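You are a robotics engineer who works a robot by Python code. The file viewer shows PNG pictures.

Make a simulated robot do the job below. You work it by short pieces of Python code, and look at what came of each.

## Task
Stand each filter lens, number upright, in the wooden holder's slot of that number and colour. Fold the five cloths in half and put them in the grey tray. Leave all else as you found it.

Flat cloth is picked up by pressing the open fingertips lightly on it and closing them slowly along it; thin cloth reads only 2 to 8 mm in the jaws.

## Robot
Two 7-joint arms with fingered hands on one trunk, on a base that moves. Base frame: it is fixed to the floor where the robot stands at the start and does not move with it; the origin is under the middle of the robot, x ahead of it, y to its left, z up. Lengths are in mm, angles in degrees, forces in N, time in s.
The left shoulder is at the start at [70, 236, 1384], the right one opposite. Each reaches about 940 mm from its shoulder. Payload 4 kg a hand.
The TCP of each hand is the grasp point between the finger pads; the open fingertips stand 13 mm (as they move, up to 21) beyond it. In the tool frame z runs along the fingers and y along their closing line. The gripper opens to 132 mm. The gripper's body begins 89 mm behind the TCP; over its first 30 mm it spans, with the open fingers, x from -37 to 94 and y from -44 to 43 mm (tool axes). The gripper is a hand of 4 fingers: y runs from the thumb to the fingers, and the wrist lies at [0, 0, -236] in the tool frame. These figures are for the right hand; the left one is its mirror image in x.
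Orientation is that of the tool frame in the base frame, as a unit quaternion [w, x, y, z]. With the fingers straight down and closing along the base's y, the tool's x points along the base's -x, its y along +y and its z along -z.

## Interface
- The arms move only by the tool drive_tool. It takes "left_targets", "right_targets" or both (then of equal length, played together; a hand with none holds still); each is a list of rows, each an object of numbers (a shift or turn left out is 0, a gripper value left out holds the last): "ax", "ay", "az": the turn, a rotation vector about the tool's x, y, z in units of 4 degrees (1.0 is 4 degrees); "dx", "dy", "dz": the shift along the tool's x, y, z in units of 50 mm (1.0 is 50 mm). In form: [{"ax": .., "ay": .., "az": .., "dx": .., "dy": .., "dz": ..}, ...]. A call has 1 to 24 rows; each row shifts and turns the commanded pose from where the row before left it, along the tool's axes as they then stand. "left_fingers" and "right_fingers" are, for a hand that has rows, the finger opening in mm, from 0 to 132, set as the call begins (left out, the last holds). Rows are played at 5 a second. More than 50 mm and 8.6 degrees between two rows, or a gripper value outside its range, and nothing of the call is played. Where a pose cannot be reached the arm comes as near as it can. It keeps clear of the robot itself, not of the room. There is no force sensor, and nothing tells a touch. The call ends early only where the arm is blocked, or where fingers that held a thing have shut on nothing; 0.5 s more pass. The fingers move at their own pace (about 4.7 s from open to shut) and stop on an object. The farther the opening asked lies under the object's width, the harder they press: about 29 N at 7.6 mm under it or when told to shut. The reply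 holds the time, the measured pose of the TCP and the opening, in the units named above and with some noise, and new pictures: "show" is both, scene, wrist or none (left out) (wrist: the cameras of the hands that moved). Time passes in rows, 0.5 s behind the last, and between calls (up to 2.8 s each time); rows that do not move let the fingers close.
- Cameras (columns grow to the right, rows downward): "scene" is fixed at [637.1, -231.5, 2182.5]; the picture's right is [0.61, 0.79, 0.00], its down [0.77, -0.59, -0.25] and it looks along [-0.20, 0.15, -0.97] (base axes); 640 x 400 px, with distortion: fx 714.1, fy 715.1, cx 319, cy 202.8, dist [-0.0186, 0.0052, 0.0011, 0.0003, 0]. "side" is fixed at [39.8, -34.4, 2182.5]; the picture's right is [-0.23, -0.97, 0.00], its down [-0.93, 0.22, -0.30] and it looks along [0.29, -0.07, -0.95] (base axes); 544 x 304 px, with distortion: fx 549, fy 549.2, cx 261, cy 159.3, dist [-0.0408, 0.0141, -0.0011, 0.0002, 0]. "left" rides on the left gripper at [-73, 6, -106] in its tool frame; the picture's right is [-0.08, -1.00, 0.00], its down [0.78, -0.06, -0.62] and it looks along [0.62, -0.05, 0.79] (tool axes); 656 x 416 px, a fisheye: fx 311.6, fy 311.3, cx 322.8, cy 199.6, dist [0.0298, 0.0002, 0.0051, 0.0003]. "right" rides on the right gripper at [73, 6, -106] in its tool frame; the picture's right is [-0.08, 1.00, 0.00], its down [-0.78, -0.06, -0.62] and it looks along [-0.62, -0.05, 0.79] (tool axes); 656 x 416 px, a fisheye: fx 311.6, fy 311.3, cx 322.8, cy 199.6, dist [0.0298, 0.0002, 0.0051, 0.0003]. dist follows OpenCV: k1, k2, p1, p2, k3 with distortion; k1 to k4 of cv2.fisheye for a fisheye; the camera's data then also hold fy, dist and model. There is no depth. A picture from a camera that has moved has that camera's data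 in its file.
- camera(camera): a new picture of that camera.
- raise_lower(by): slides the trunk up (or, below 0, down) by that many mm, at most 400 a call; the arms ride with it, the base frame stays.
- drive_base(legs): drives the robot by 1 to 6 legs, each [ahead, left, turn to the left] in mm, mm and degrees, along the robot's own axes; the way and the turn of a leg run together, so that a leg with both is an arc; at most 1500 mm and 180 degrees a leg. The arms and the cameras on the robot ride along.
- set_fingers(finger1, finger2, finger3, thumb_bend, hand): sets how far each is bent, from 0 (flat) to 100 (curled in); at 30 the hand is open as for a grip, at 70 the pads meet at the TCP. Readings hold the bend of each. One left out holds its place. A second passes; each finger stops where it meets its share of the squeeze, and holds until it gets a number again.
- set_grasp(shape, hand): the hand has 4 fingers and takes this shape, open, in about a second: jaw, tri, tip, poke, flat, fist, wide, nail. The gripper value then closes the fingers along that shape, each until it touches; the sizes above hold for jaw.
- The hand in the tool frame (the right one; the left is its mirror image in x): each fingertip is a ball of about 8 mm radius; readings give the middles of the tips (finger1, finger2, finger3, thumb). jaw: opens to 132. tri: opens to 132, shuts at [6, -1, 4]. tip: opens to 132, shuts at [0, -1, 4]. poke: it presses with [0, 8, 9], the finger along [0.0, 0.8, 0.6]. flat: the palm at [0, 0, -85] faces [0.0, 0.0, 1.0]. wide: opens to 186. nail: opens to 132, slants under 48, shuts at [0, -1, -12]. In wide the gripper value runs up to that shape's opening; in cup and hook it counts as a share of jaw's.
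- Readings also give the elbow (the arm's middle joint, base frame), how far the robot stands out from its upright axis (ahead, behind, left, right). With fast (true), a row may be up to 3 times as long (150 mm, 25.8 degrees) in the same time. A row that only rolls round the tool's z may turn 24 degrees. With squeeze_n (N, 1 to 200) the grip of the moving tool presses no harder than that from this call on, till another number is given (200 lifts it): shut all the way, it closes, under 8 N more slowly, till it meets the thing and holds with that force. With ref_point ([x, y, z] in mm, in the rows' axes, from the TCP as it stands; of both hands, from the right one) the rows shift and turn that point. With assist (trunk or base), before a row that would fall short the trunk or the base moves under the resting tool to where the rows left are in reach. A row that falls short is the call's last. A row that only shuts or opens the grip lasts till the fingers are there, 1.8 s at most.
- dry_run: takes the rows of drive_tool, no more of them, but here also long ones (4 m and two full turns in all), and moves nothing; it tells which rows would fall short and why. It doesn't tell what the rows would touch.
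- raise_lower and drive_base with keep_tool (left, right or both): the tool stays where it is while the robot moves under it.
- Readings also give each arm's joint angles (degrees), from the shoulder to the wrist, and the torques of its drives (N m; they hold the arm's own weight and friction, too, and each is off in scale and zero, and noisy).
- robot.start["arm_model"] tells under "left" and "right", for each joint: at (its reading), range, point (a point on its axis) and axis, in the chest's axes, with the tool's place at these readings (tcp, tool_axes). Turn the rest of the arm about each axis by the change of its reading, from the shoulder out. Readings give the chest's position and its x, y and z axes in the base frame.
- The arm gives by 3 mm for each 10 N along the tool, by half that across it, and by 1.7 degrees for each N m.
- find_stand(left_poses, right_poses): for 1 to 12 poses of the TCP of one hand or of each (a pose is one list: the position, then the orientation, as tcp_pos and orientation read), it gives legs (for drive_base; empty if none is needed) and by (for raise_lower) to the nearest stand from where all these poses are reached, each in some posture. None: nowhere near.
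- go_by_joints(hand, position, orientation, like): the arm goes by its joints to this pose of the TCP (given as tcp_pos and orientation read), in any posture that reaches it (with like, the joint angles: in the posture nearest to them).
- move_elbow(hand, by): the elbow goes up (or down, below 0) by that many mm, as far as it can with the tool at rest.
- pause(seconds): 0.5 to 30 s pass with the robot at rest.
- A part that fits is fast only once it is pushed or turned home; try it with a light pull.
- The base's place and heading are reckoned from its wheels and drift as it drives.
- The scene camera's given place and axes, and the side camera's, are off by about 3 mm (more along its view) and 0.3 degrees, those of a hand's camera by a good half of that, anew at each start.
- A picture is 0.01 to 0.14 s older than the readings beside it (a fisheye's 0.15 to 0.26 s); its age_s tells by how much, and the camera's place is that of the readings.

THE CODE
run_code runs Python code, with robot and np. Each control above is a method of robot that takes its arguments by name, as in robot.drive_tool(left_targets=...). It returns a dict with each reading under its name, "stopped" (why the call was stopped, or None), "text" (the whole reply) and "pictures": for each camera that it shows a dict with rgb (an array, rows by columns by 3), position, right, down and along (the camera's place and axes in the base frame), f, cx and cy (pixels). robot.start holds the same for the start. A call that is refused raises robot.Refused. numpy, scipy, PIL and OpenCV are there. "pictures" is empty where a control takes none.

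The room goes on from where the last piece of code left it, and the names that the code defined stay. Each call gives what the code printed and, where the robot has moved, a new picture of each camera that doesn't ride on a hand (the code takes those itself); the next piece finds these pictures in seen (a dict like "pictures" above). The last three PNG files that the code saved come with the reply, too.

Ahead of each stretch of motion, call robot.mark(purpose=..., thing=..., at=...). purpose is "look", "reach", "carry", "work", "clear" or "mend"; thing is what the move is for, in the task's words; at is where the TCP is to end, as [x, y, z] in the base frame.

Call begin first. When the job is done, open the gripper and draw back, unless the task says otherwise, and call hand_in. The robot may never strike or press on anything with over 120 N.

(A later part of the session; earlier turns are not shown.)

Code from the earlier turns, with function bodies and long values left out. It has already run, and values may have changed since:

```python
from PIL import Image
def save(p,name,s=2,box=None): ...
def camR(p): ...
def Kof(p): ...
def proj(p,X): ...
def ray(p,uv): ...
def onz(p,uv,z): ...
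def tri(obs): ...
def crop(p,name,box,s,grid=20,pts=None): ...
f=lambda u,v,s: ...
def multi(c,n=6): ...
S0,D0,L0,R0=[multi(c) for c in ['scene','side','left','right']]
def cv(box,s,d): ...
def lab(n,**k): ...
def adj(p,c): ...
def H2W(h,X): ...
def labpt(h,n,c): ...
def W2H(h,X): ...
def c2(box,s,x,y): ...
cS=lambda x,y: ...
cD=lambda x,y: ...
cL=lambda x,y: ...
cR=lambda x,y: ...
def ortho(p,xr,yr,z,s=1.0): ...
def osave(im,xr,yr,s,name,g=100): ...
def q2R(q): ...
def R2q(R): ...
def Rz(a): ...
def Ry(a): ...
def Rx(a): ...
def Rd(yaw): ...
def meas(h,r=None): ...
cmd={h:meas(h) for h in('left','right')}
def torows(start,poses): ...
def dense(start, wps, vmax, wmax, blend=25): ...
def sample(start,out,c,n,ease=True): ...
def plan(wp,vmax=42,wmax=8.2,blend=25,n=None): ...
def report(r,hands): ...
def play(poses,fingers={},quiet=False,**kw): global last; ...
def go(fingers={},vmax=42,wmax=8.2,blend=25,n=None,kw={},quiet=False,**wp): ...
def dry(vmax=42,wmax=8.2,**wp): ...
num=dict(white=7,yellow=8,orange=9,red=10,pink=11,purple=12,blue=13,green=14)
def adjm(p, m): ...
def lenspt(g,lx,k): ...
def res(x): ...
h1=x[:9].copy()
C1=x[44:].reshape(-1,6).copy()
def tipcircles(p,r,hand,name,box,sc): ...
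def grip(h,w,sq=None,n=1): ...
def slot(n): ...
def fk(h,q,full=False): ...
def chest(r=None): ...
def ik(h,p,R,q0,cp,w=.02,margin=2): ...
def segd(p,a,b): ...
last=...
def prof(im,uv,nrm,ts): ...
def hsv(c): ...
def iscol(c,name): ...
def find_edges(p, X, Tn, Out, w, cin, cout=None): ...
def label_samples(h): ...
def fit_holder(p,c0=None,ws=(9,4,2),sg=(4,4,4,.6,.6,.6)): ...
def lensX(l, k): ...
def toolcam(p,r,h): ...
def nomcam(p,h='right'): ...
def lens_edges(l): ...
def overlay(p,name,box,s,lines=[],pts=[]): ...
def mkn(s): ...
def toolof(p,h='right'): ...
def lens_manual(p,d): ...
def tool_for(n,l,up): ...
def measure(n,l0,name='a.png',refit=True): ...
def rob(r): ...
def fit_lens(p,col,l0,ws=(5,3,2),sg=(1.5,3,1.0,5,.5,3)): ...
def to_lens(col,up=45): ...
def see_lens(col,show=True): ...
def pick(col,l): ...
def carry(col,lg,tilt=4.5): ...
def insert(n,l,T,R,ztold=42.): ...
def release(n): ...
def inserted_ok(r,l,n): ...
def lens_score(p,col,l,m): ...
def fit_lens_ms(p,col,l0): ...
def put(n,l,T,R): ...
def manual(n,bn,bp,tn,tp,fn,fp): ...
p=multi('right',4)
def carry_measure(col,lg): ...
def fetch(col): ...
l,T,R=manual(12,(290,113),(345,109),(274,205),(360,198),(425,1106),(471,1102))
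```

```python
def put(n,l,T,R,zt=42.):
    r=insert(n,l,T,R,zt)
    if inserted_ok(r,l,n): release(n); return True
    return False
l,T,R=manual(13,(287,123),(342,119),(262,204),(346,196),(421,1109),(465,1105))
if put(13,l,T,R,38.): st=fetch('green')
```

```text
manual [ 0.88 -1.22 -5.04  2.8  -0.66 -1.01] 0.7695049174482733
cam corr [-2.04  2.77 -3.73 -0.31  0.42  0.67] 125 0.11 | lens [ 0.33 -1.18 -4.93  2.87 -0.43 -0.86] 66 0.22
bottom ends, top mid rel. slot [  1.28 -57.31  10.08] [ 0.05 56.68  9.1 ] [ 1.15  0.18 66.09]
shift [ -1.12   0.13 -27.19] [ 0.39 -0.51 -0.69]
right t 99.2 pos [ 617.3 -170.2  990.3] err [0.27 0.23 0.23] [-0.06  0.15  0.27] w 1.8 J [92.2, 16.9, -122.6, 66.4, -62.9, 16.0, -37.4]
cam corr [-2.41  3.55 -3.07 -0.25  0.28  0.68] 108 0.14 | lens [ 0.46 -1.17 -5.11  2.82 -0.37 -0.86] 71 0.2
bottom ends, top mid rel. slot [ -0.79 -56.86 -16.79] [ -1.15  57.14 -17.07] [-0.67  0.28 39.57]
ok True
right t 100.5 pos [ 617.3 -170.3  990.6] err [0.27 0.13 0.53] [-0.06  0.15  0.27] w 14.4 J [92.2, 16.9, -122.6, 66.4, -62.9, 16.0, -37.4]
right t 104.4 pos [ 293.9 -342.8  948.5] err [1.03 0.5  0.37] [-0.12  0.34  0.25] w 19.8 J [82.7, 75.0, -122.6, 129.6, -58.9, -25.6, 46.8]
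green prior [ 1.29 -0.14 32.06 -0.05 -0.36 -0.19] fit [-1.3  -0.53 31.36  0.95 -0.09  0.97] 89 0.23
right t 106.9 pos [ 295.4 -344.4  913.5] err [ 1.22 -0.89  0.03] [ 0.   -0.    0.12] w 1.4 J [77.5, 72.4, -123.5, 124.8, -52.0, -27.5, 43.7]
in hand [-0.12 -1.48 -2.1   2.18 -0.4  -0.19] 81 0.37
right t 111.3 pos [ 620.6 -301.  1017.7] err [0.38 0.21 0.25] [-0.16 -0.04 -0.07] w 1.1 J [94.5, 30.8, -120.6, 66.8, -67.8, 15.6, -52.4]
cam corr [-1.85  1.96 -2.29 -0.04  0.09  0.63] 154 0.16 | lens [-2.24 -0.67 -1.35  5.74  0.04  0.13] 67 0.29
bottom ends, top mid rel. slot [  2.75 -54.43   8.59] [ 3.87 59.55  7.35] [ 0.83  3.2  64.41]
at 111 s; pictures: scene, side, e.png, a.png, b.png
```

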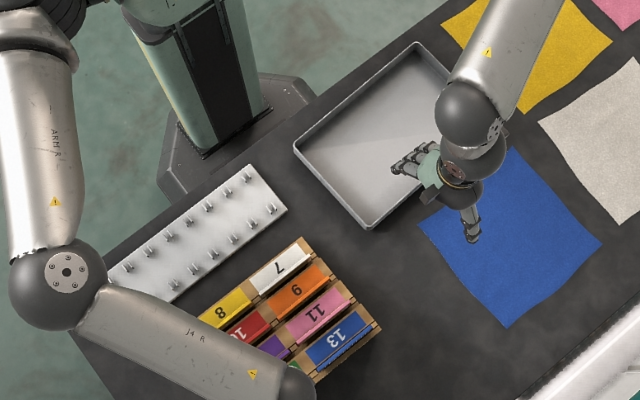

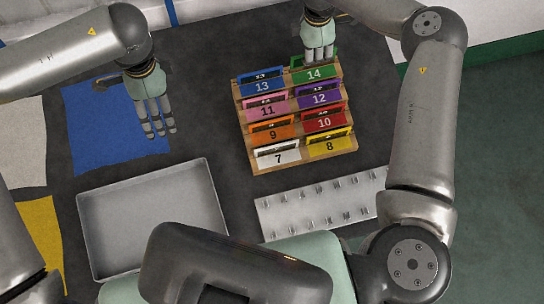

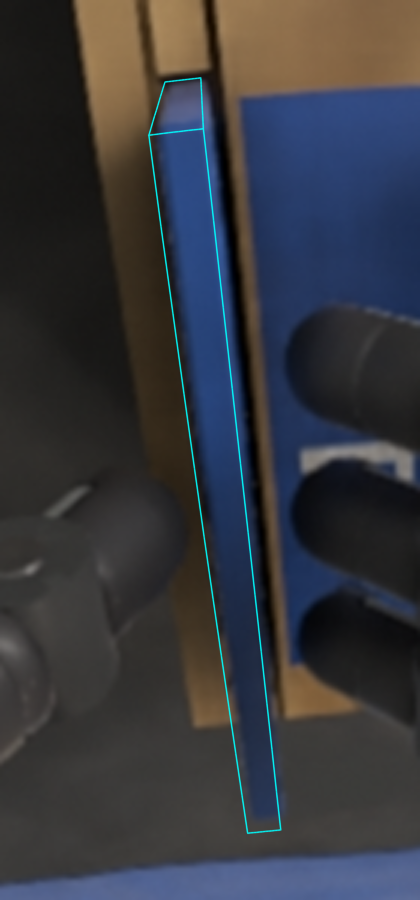

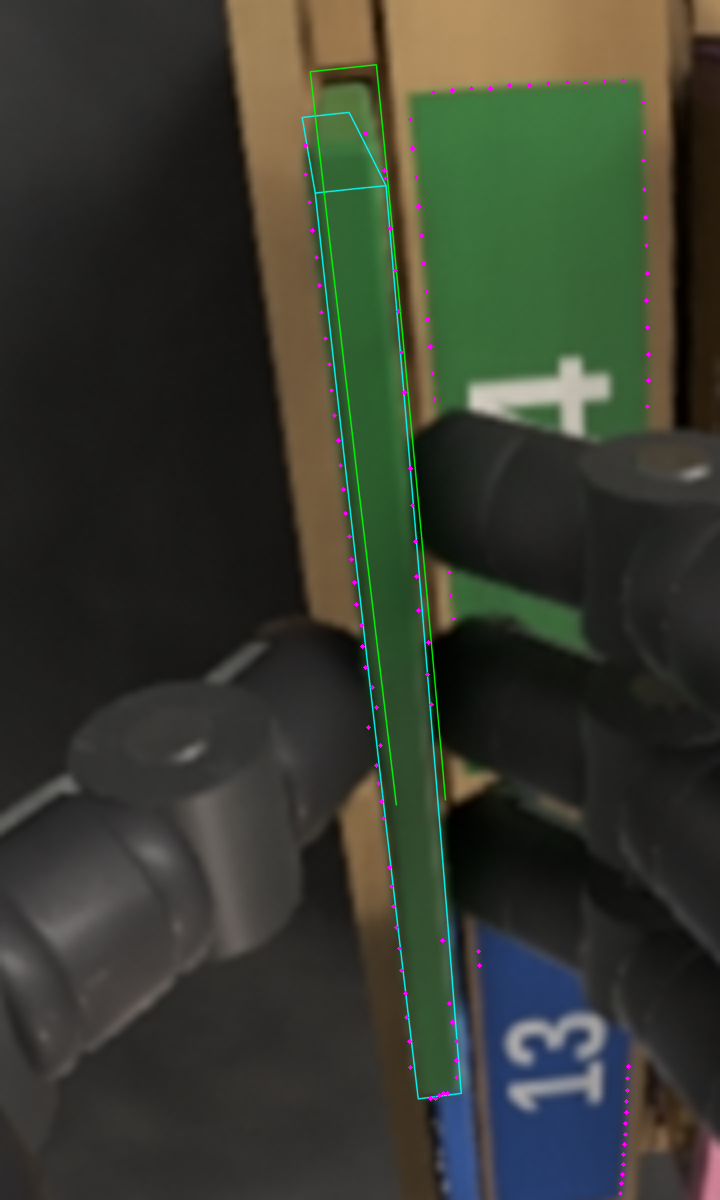

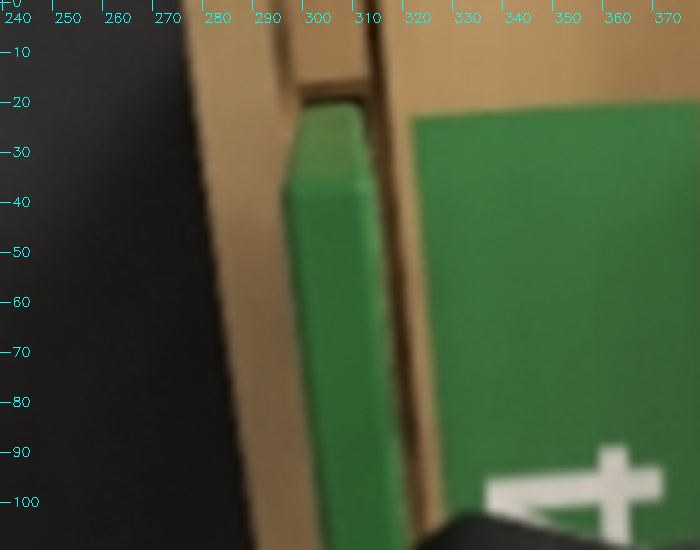

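```python
l,T,R=manual(14,(301,105),(356,101),(281,189),(366,181),(417,1099),(462,1095))
print(put(14,l,T,R,38.))
Lp=multi('left',4);crop(Lp,'c.png',(200,140,400,340),5)
```

```text
manual [ 1.79 -0.73 -4.8   2.61  0.1  -0.16] 0.7714914387733529
cam corr [-1.7   1.88 -2.42 -0.01  0.14  0.63] 152 0.15 | lens [ 1.83 -0.61 -5.02  4.68  0.41  0.16] 55 0.35
bottom ends, top mid rel. slot [  1.81 -58.83  12.51] [ 2.96 55.14 10.58] [ 1.   -0.87 68.02]
auto and manual differ
shift [ -1.08   0.87 -27.37] [ 0.66 -0.66  0.27]
right t 112.8 pos [ 619.4 -300.4  990.3] err [ 0.26 -0.06  0.23] [-0.17  0.13 -0.03] w 1.4 J [91.5, 30.7, -120.6, 65.6, -64.8, 14.6, -53.0]
cam corr [-2.98  2.15 -2.39 -0.    0.25  0.69] 157 0.18 | lens [ 1.47 -0.68 -4.9   3.18  0.47  0.1 ] 53 0.18
bottom ends, top mid rel. slot [ -1.42 -57.11 -15.57] [ -1.15  56.9  -16.17] [-1.52  0.2  40.63]
ok True
right t 114.1 pos [ 619.4 -299.9  990.1] err [0.26 0.44 0.03] [-0.17  0.13 -0.03] w 12.2 J [91.5, 30.7, -120.6, 65.6, -64.8, 14.6, -53.0]
True
at 114 s; pictures: scene, side, a.png, e.png, c.png
```

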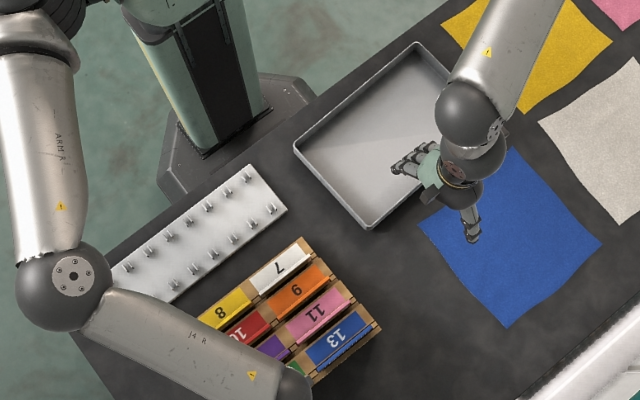

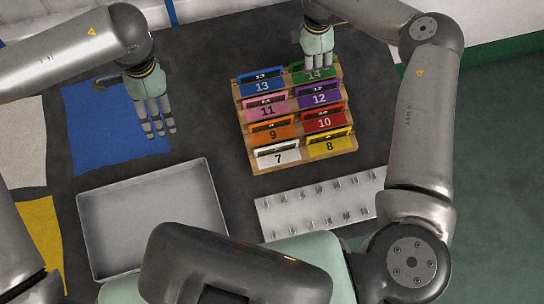

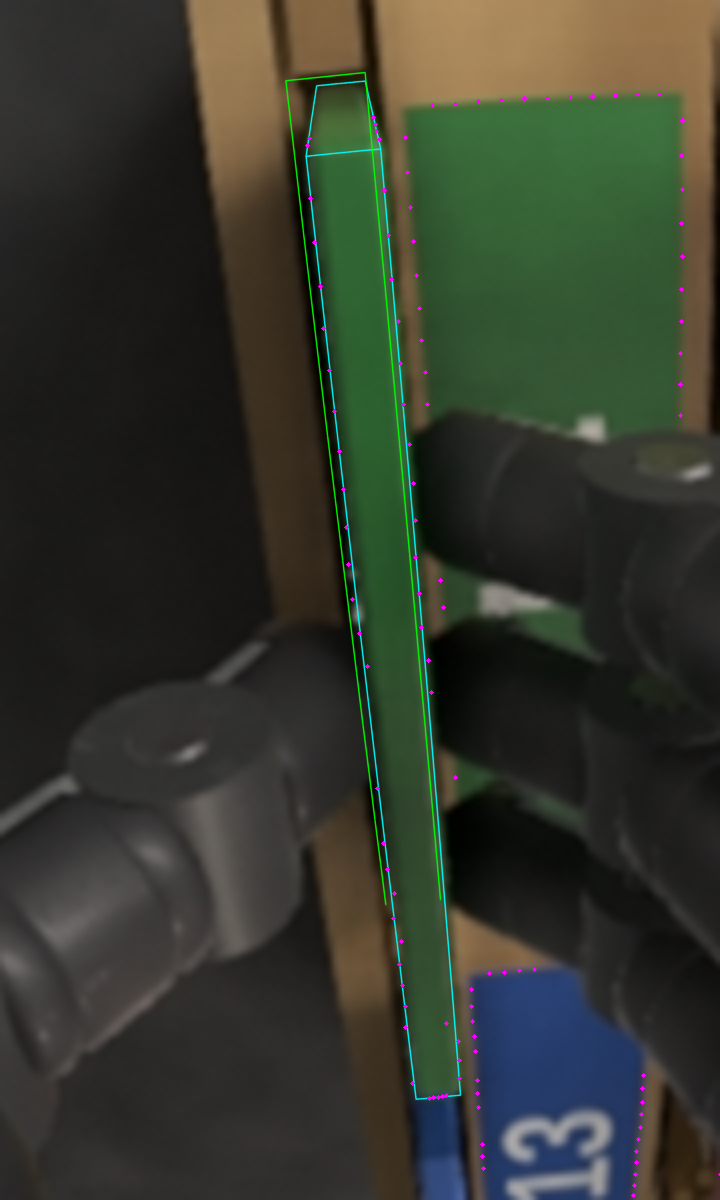

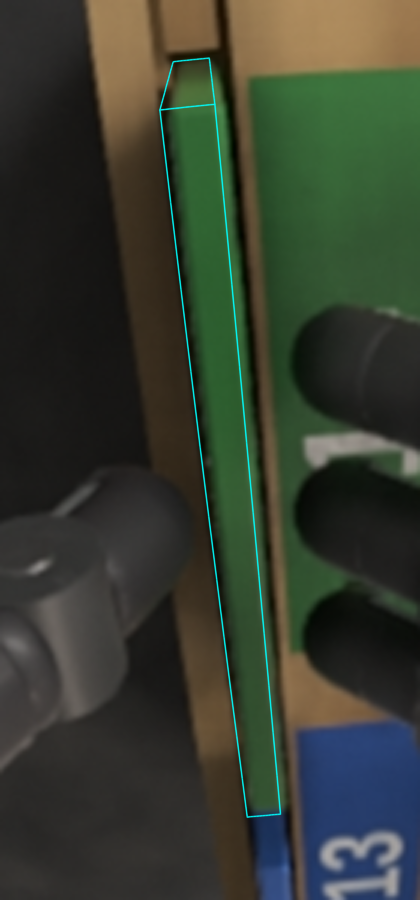

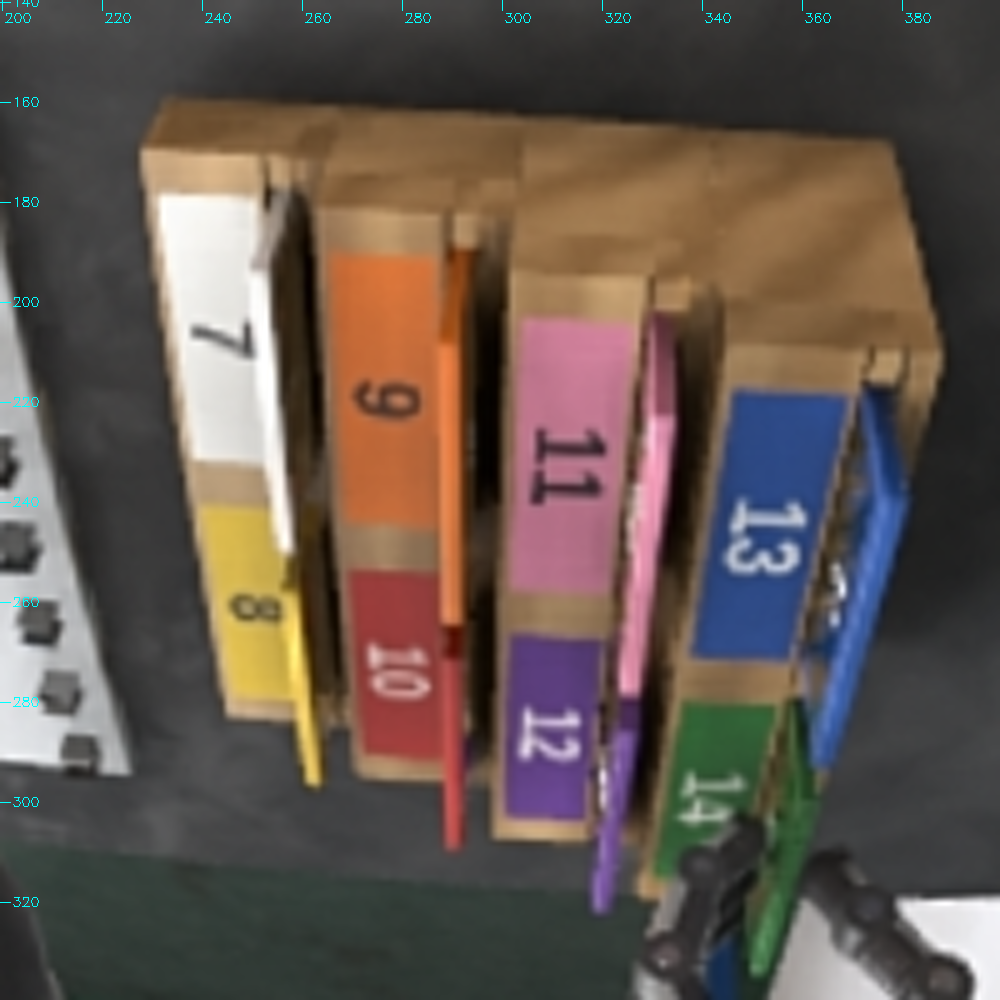

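```python
c,_,_=fit_holder(Lp); q=adj(Lp,c); print(c)
overlay(Lp,'a.png',(220,150,400,340),5,[(proj(q,np.linspace(slot(n)+Rz(h1[3])@[0,57,39],slot(n)+Rz(h1[3])@[0,-57,39],8)),(0,255,255)) for n in range(7,15)])
S1=adj(S0,C1[0]);D1=adj(D0,C1[1])
Sn=adj(multi('scene',3),C1[0]);Dn=adj(multi('side',6),C1[1])
xr=(200,520);yr=(-50,380)
osave(np.hstack([ortho(Sn,xr,yr,888,1.8),ortho(Dn,xr,yr,888,1.8)]),xr,yr,1.8,'b.png',50)
np.set_printoptions(precision=0)
cp=chest()[0]
qL=np.array(last['left_joint angles']);qR=np.array(last['right_joint angles'])
def Rt(t,yaw=90): return Ry(t)@Rd(yaw)   # t>0: wrist leans away from the robot
tests={'far':([640,217,862],0),'farhi':([640,217,1020],0),'near':([345,200,862],0),'nearhi':([345,200,1020],0),'+x start':([290,162,1000],0),'+x start t':([290,162,1000],15),'+x end':([380,162,870],15),'-x start':([440,162,1000],0),'-x end':([330,162,870],-15)}
for dz in(-80,-130,-180):
  print(dz)
  for k,(p_,t) in tests.items():
    o=[ik(h,np.array(p_)+[0,s*90,0],Rt(t),q0,cp+[0,190,dz]) for h,s,q0 in(('left',1,qL),('right',-1,qR))]
    print('  ',k,*[f'{a} {b:.1f}' for a,b in o])
np.set_printoptions(precision=2)
```

```text
[1.41 4.28 5.34 0.38 0.6  0.58]
-80
   far [  88.    4. -134.   55.  -51.   22.  -31.] 0.0 [  82.   -2. -120.   42.  -63.   16.  -40.] 0.0
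   farhi [ 105.   10. -127.   68.  -63.   26.  -30.] 0.0 [  98.    5. -113.   59.  -75.   18.  -36.] 0.0
   near [  89.   20. -127.  120.  -57.  -18.    5.] 0.0 [  81.   21. -117.  118.  -66.  -21.    4.] 0.0
   nearhi [ 109.   25. -115.  135.  -66.    1.   17.] 0.0 [ 103.   23. -107.  133.  -73.    0.   18.] 0.0
   +x start [ 105.   14. -113.  139.  -66.   -4.   31.] 0.0 [  92.   29. -102.  142.  -82.   -6.   22.] 7.8
   +x start t [ 102.   19. -113.  129.  -64.   12.   17.] 0.0 [  99.   31. -110.  133.  -70.   10.   10.] 0.0
   +x end [  88.   14. -122.  100.  -60.    8.   -5.] 0.0 [  83.   26. -115.  104.  -67.    3.  -13.] 0.0
   -x start [ 105.   18. -116.  113.  -66.    5.    3.] 0.0 [ 100.   30. -110.  117.  -72.    1.   -4.] 0.0
   -x end [  87.    5. -128.  126.  -66.  -37.   28.] 0.0 [  80.   22. -123.  130.  -71.  -44.   17.] 0.0
-130
   far [  94.    7. -131.   61.  -55.   22.  -31.] 0.0 [  87.    2. -117.   50.  -67.   15.  -38.] 0.0
   farhi [ 110.   10. -126.   69.  -67.   30.  -31.] 0.0 [ 103.    5. -112.   60.  -79.   22.  -36.] 0.0
   near [  95.   21. -123.  126.  -61.  -14.   10.] 0.0 [  88.   22. -115.  124.  -69.  -15.   10.] 0.0
   nearhi [ 115.   27. -110.  137.  -68.   10.   19.] 0.0 [ 109.   25. -103.  135.  -74.    9.   20.] 0.0
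   +x start [ 112.   16. -107.  142.  -67.    5.   34.] 0.0 [ 99.  29. -97. 142. -82.   6.  23.] 19.6
   +x start t [ 108.   21. -108.  132.  -66.   20.   20.] 0.0 [ 105.   33. -106.  137.  -72.   18.   13.] 0.0
   +x end [  94.   16. -119.  106.  -63.   11.   -2.] 0.0 [  89.   28. -113.  109.  -70.    7.  -10.] 0.0
   -x start [ 110.   20. -112.  115.  -68.   11.    4.] 0.0 [ 106.   31. -107.  119.  -75.    8.   -3.] 0.0
   -x end [  95.    5. -124.  132.  -70.  -31.   35.] 0.0 [  89.   20. -122.  138.  -74.  -37.   26.] 0.0
-180
   far [  99.    9. -129.   65.  -59.   23.  -30.] 0.0 [  92.    4. -115.   55.  -71.   16.  -37.] 0.0
   farhi [ 115.   10. -125.   69.  -70.   34.  -33.] 0.0 [ 108.    5. -112.   59.  -82.   26.  -38.] 0.0
   near [ 101.   23. -120.  131.  -64.   -8.   14.] 0.0 [  95.   22. -112.  129.  -71.   -9.   14.] 0.0
   nearhi [ 121.   29. -105.  138.  -70.   19.   19.] 0.0 [115.  26. -98. 136. -75.  18.  20.] 0.0
   +x start [106.  19. -89. 142. -82.  14.  34.] 2.4 [107.  30. -93. 142. -82.  18.  23.] 25.0
   +x start t [ 114.   23. -103.  133.  -67.   28.   22.] 0.0 [ 112.   34. -102.  138.  -73.   27.   15.] 0.0
   +x end [  99.   18. -116.  110.  -65.   16.    0.] 0.0 [  95.   29. -111.  114.  -73.   12.   -7.] 0.0
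   -x start [ 116.   21. -109.  116.  -71.   18.    4.] 0.0 [ 111.   32. -104.  120.  -78.   14.   -2.] 0.0
   -x end [ 102.    6. -119.  138.  -71.  -23.   39.] 0.0 [  92.   22. -113.  142.  -82.  -28.   30.] 6.5
at 114 s; pictures: a.png, b.png
```

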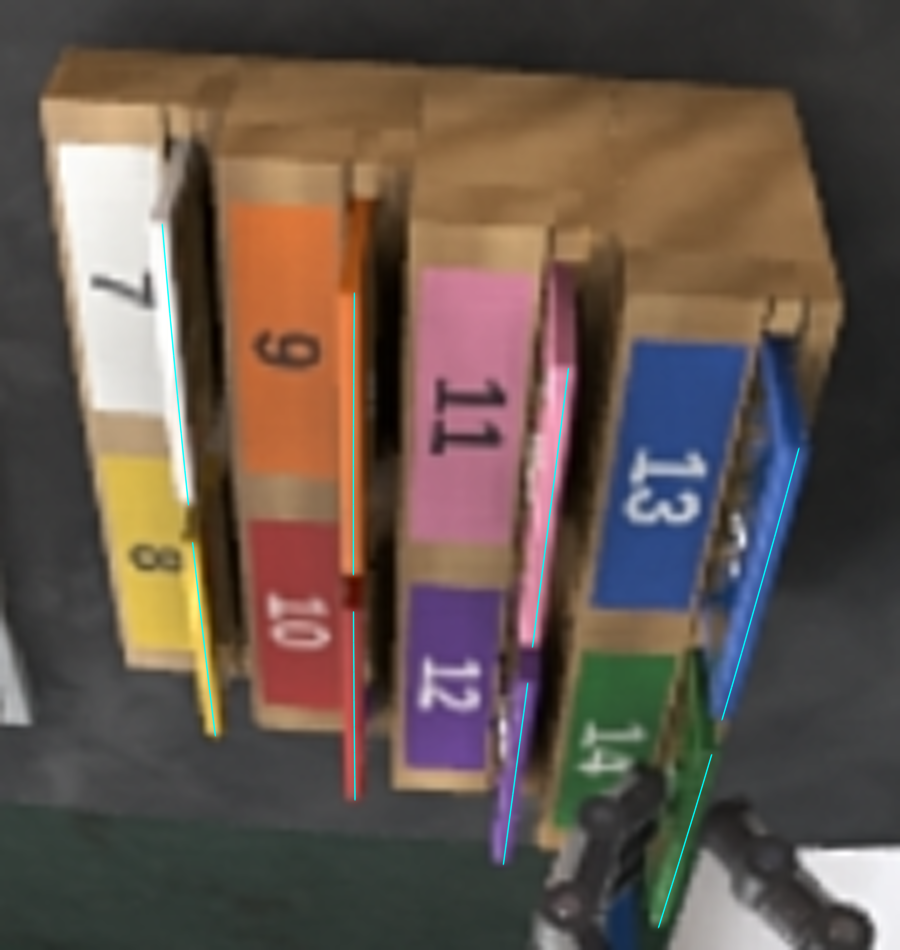

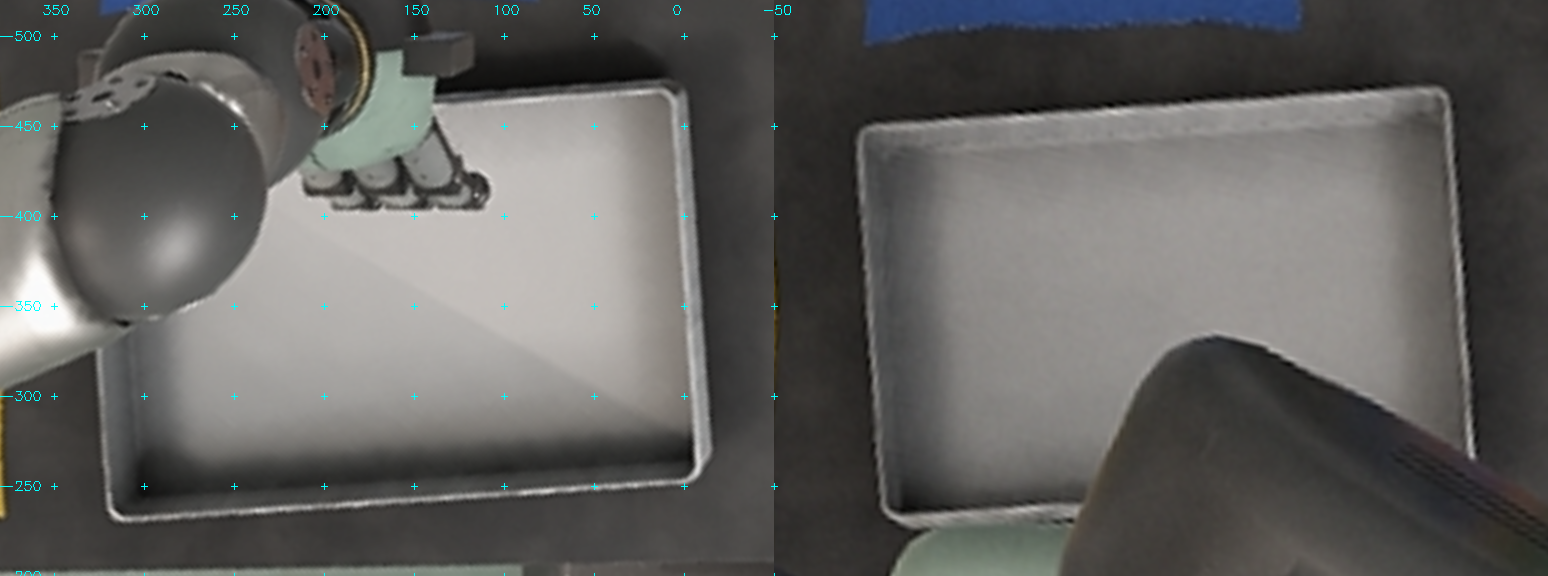

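```python
TRAY=np.array([351.,162.5]); TRAYYAW=3.7
cmd['left']=meas('left')
p0,R0_=cmd['right']; pl,Rl_=cmd['left']
wr=[(p0+[0,0,75],R0_),([640,-68,1075],Rd(91.5))]; wl=[(pl+(np.array([636,112,1075])-pl)*.25,Rl_),([636,112,1075],Rd(91.5))]
dry(right=wr,left=wl)
robot.mark(purpose='reach',thing='blue cloth',at=[643,127,865])
r=go(right=wr,left=wl,fingers={'left':60,'right':60},blend=35)
r=robot.drive_base(legs=[[0,195,0]]); last=r; print(r['text'])
```

```text
9 every row is in reach
left fingertips at the last pose, as now bent (base frame): [[561.0, 133.0, 1070.0], [562.0, 110.0, 1070.0], [563.0, 87.0, 1070.0], [712.0, 113.0, 1072.0]]
right fingertips at the last pose, as now bent (base frame): [[625.0, -91.0, 1069.0], [625.0, -68.0, 1069.0], [624.0, -45.0, 1069.0], [657.0, -67.0, 1071.0]]
right t 117.5 pos [ 640.2  -68.2 1075.4] err [ 0.2 -0.2  0.4] [-0.25  0.24 -0.04] w 60.5 J [95.8, 6.0, -112.7, 59.2, -73.8, 15.9, -37.2]
left t 117.5 pos [ 636.4  111.3 1075.5] err [ 0.4 -0.7  0.5] [ 0.   -0.32 -0.04] w 59.0 J [102.1, 11.1, -123.8, 69.3, -63.8, 21.4, -28.7]
time_s: 119.7
left_tcp_pos: [635.0, 313.5, 1075.3]
left_orientation: [-0.001, 0.719, -0.695, 0.002]
left_gripper_width: 59.0
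left_shape: jaw
left_bend: [52.0, 52.0, 52.0, 52.0]
left_fingertips: [[-22.6, 37.7, 4.8], [-0.4, 38.0, 5.4], [22.8, 38.8, 5.5], [0.9, -38.7, 2.4]]
left_joint angles: [102.1, 11.1, -123.9, 69.3, -63.8, 21.4, -28.7]
left_joint torques: [27.91, 2.13, 4.72, -4.58, 0.05, 0.16, 0.18]
left_elbow: [409.0, 475.0, 1489.8]
right_tcp_pos: [639.5, 133.9, 1075.2]
right_orientation: [0.003, 0.719, -0.695, 0.001]
right_gripper_width: 60.5
right_shape: jaw
right_bend: [52.0, 52.0, 52.0, 52.0]
right_fingertips: [[23.0, 38.4, 4.4], [0.2, 38.1, 5.0], [-22.6, 37.8, 4.7], [-0.1, -39.8, 4.1]]
right_joint angles: [95.8, 6.0, -112.7, 59.2, -73.8, 15.9, -37.1]
right_joint torques: [23.16, -0.22, 6.25, -2.09, -0.11, -0.14, 0.12]
right_elbow: [419.1, -43.9, 1457.1]
trunk travel left (down, up): [-914.0, 26.0]
robot x, y, heading: [0.3, 195.8, 0.2]
stands out: [710.0, 290.0, 360.0, 320.0]
chest position: [6.5, 198.0, 1434.0]
chest axes: [[1.0, 0.007, -0.0048], [-0.007, 1.0, -0.0018], [0.0047, 0.0018, 1.0]]
at 120 s; pictures: scene, side
```

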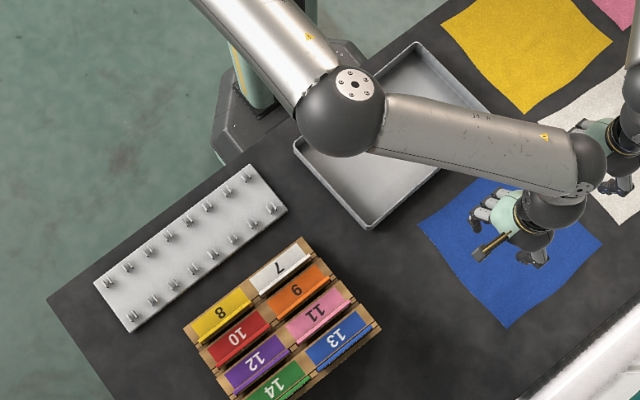

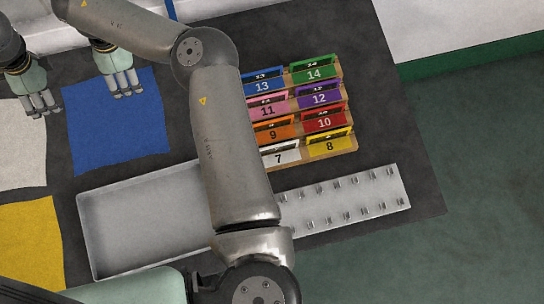

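```python
Ra=multi('right',4);La=multi('left',4)
crop(Ra,'a.png',(0,0,656,416),2,grid=50);crop(La,'b.png',(0,0,656,416),2,grid=50)
robot.mark(purpose='reach',thing='blue cloth',at=[643,127,865])
r=robot.raise_lower(by=-100); last=r
for h in cmd: cmd[h]=meas(h)
report(r,['left','right'])
Rb=multi('right',4);Lb=multi('left',4)
xr=(440,840);yr=(30,420)
osave(np.hstack([ortho(Lb,xr,yr,850,1.8),ortho(Rb,xr,yr,850,1.8)]),xr,yr,1.8,'c.png',50)
```

```text
left t 121.5 pos [634.3 310.8 976.8] err [0. 0. 0.] [0. 0. 0.] w 59.0 J [102.1, 11.1, -123.8, 69.3, -63.9, 21.4, -28.7]
right t 121.5 pos [639.1 131.9 976.8] err [0. 0. 0.] [0. 0. 0.] w 60.5 J [95.7, 6.0, -112.5, 59.2, -73.9, 15.8, -37.2]
at 121 s; pictures: scene, side, a.png, b.png, c.png
```

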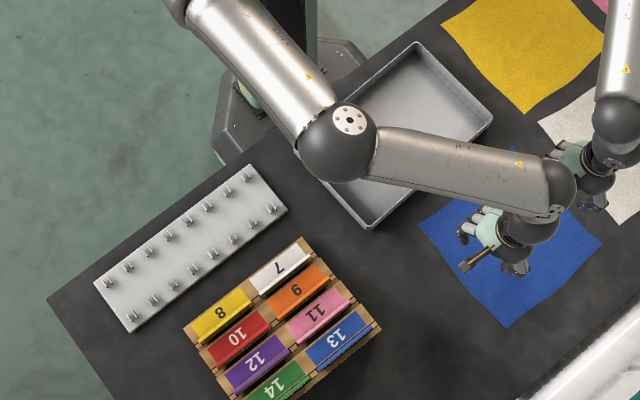

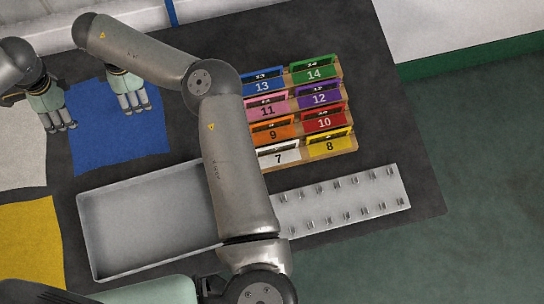

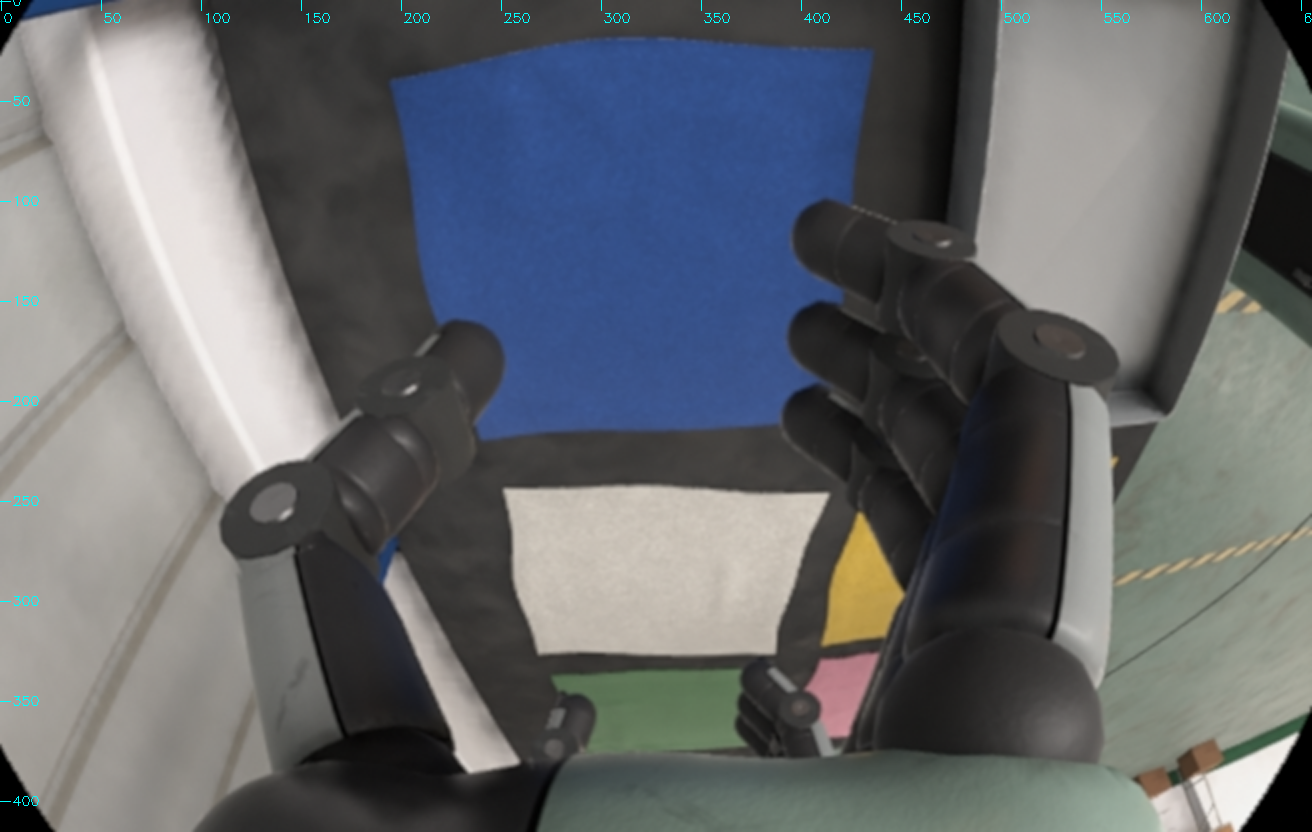

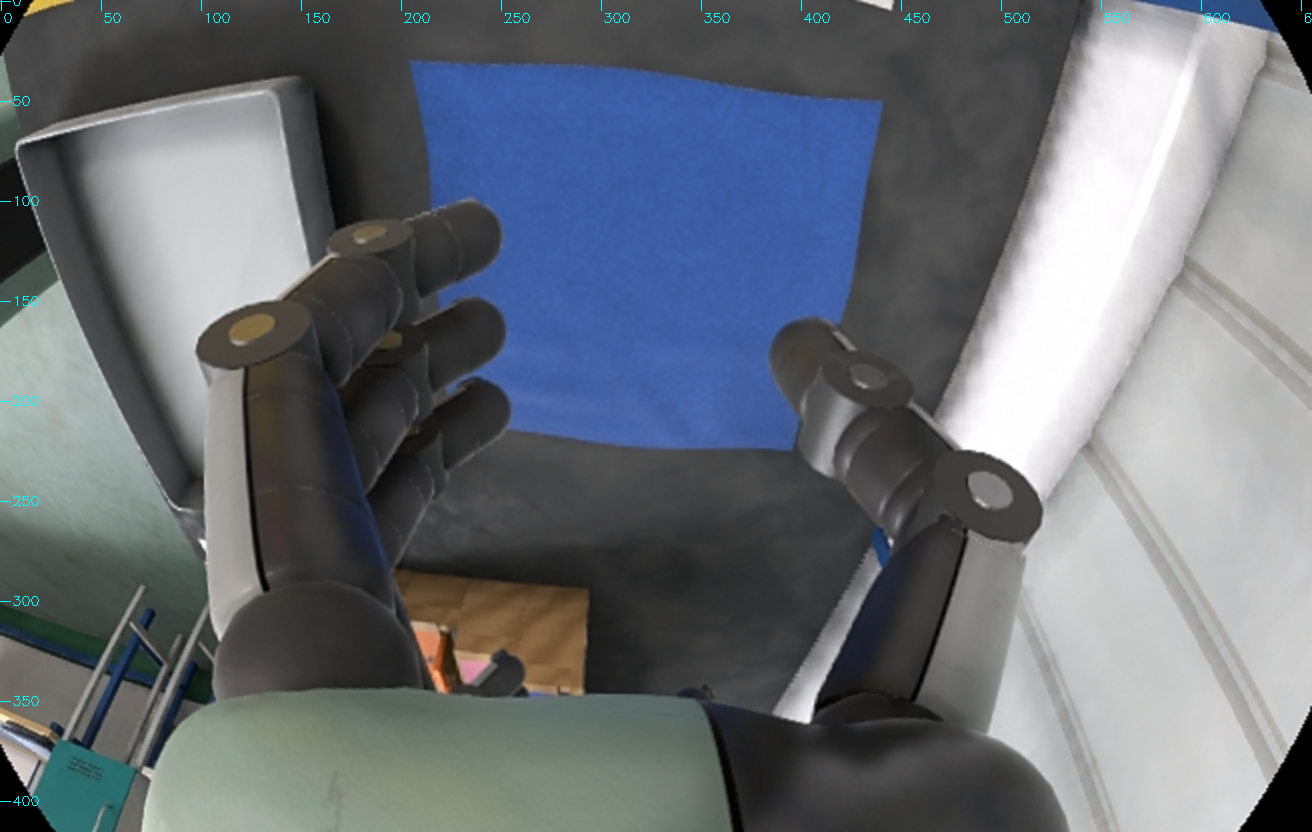

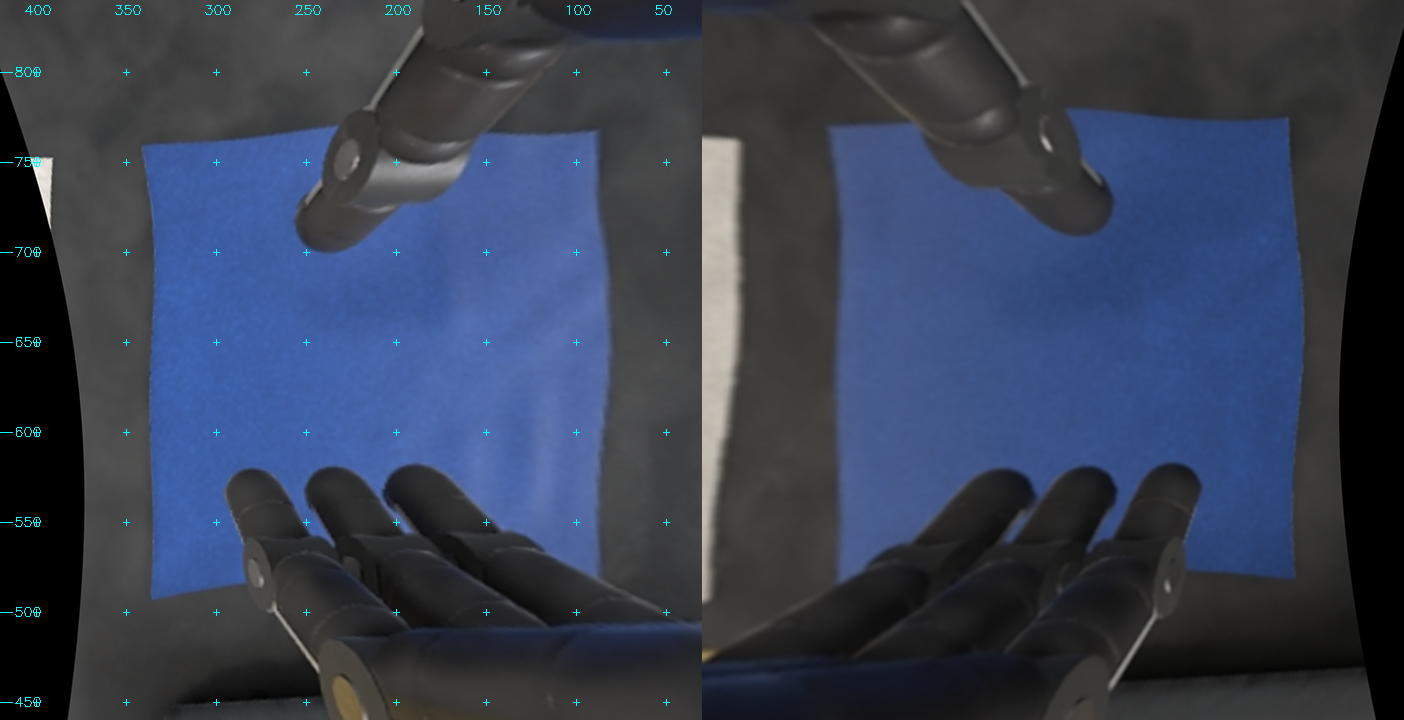

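```python
def descend(tl,tr,yaw,slow=8):
    Rr=Rd(90+yaw); tl=np.array(tl,float); tr=np.array(tr,float)
    ps=plan({'left':[(tl+[0,0,slow],Rr)],'right':[(tr+[0,0,slow],Rr)]},vmax=35)
    for h,t in(('left',tl),('right',tr)): ps[h]+=[(t+[0,0,z],Rr) for z in(slow*.55,slow*.2,0)]
    return play(ps)
tq0={h:np.array(last[h+'_joint torques']) for h in cmd}
r=descend([635.5,303,861.5],[646,120,864.5],2.0)
for h in cmd: print(h,last[h+'_joint torques'],last[h+'_fingertips'])
Rb=multi('right',3);Lb=multi('left',3)
Image.fromarray(np.vstack([Lb['rgb'],Rb['rgb']])).resize((984,1248),Image.BICUBIC).save('a.png')
```

```text
left t 123.5 pos [636.1 302.7 867.6] err [ 0.6 -0.3  6.1] [-0.09  0.57  0.11] w 59.4 J [88.5, 5.6, -125.0, 54.8, -59.5, 18.5, -33.6]
right t 123.5 pos [645.8 119.3 865.9] err [-0.2 -0.7  1.4] [ 0.16  0.16 -0.22] w 60.5 J [84.4, 1.7, -118.1, 45.7, -65.1, 15.2, -42.7]
left [17.72, 2.13, 0.37, -2.04, -0.01, -0.15, 0.16] [[-22.6, 37.7, 4.8], [-0.4, 38.0, 5.4], [22.8, 38.8, 5.5], [0.9, -38.7, 2.4]]
right [20.52, -1.35, 3.98, -1.23, -0.01, -0.05, 0.14] [[23.0, 38.4, 4.4], [0.2, 38.1, 5.0], [-22.6, 37.8, 4.7], [-0.1, -39.8, 4.1]]
at 123 s; pictures: scene, side, a.png
```

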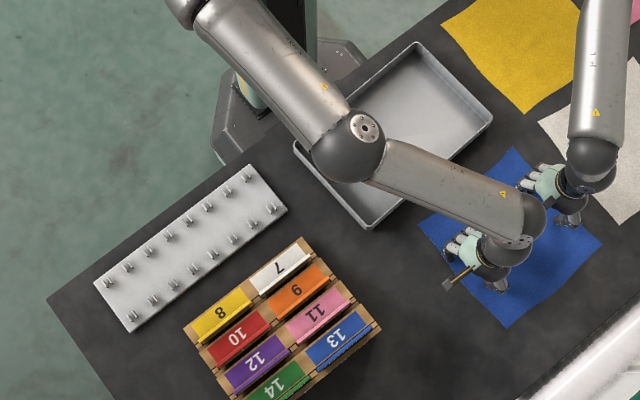

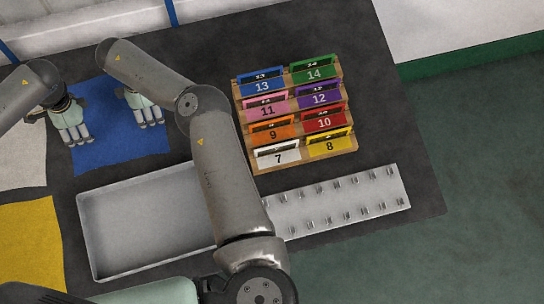

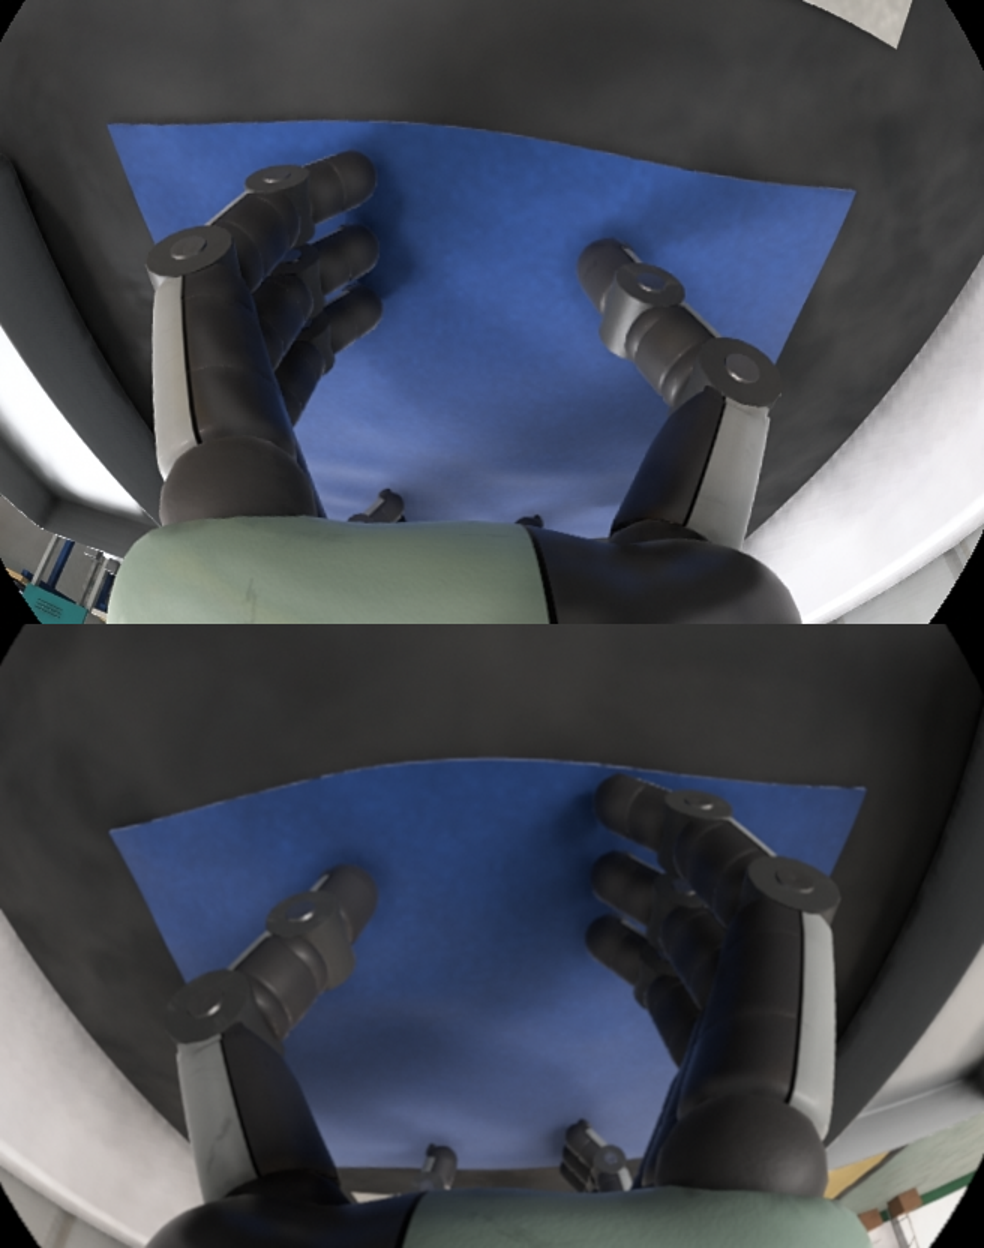

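```python
robot.mark(purpose='reach',thing='blue cloth',at=[646,120,866])
pl=(cmd['left'][0]+[0,0,3.8],cmd['left'][1]); pr=(cmd['right'][0]+[0,0,-.9],cmd['right'][1])
r=play({'left':[pl]*2,'right':[pr]*2},{'left':0,'right':0},squeeze_n=25)
def handpics(name='a.png'):
    Rb=multi('right',3);Lb=multi('left',3)
    Image.fromarray(np.vstack([Lb['rgb'],Rb['rgb']])).resize((984,1248),Image.BICUBIC).save(name); return Lb,Rb
for h in cmd: print(h,last[h+'_joint torques'],last[h+'_fingertips'])
Lb,Rb=handpics()
```

```text
left t 124.4 pos [633.2 302.7 868.2] err [-2.3 -0.3  2.9] [-0.01  0.65 -0.06] w 49.7 J [88.6, 5.8, -124.8, 55.6, -59.6, 18.1, -33.4]
right t 124.4 pos [645.  119.6 866. ] err [-1.  -0.4  2.4] [ 0.08  0.24 -0.06] w 52.6 J [84.4, 1.6, -118.2, 45.5, -65.2, 15.3, -42.8]
left [24.44, 3.11, 1.69, -5.01, 0.54, -0.93, 0.18] [[-22.9, 33.9, 4.8], [0.1, 35.1, 4.6], [23.2, 34.2, 4.8], [-0.6, -33.2, 4.0]]
right [19.2, -1.13, 3.64, -1.61, 0.65, -0.59, 0.21] [[23.3, 34.7, 4.4], [0.1, 30.2, 4.2], [-22.9, 36.1, 4.8], [0.5, -35.7, 4.6]]
at 125 s; pictures: scene, side, a.png
```

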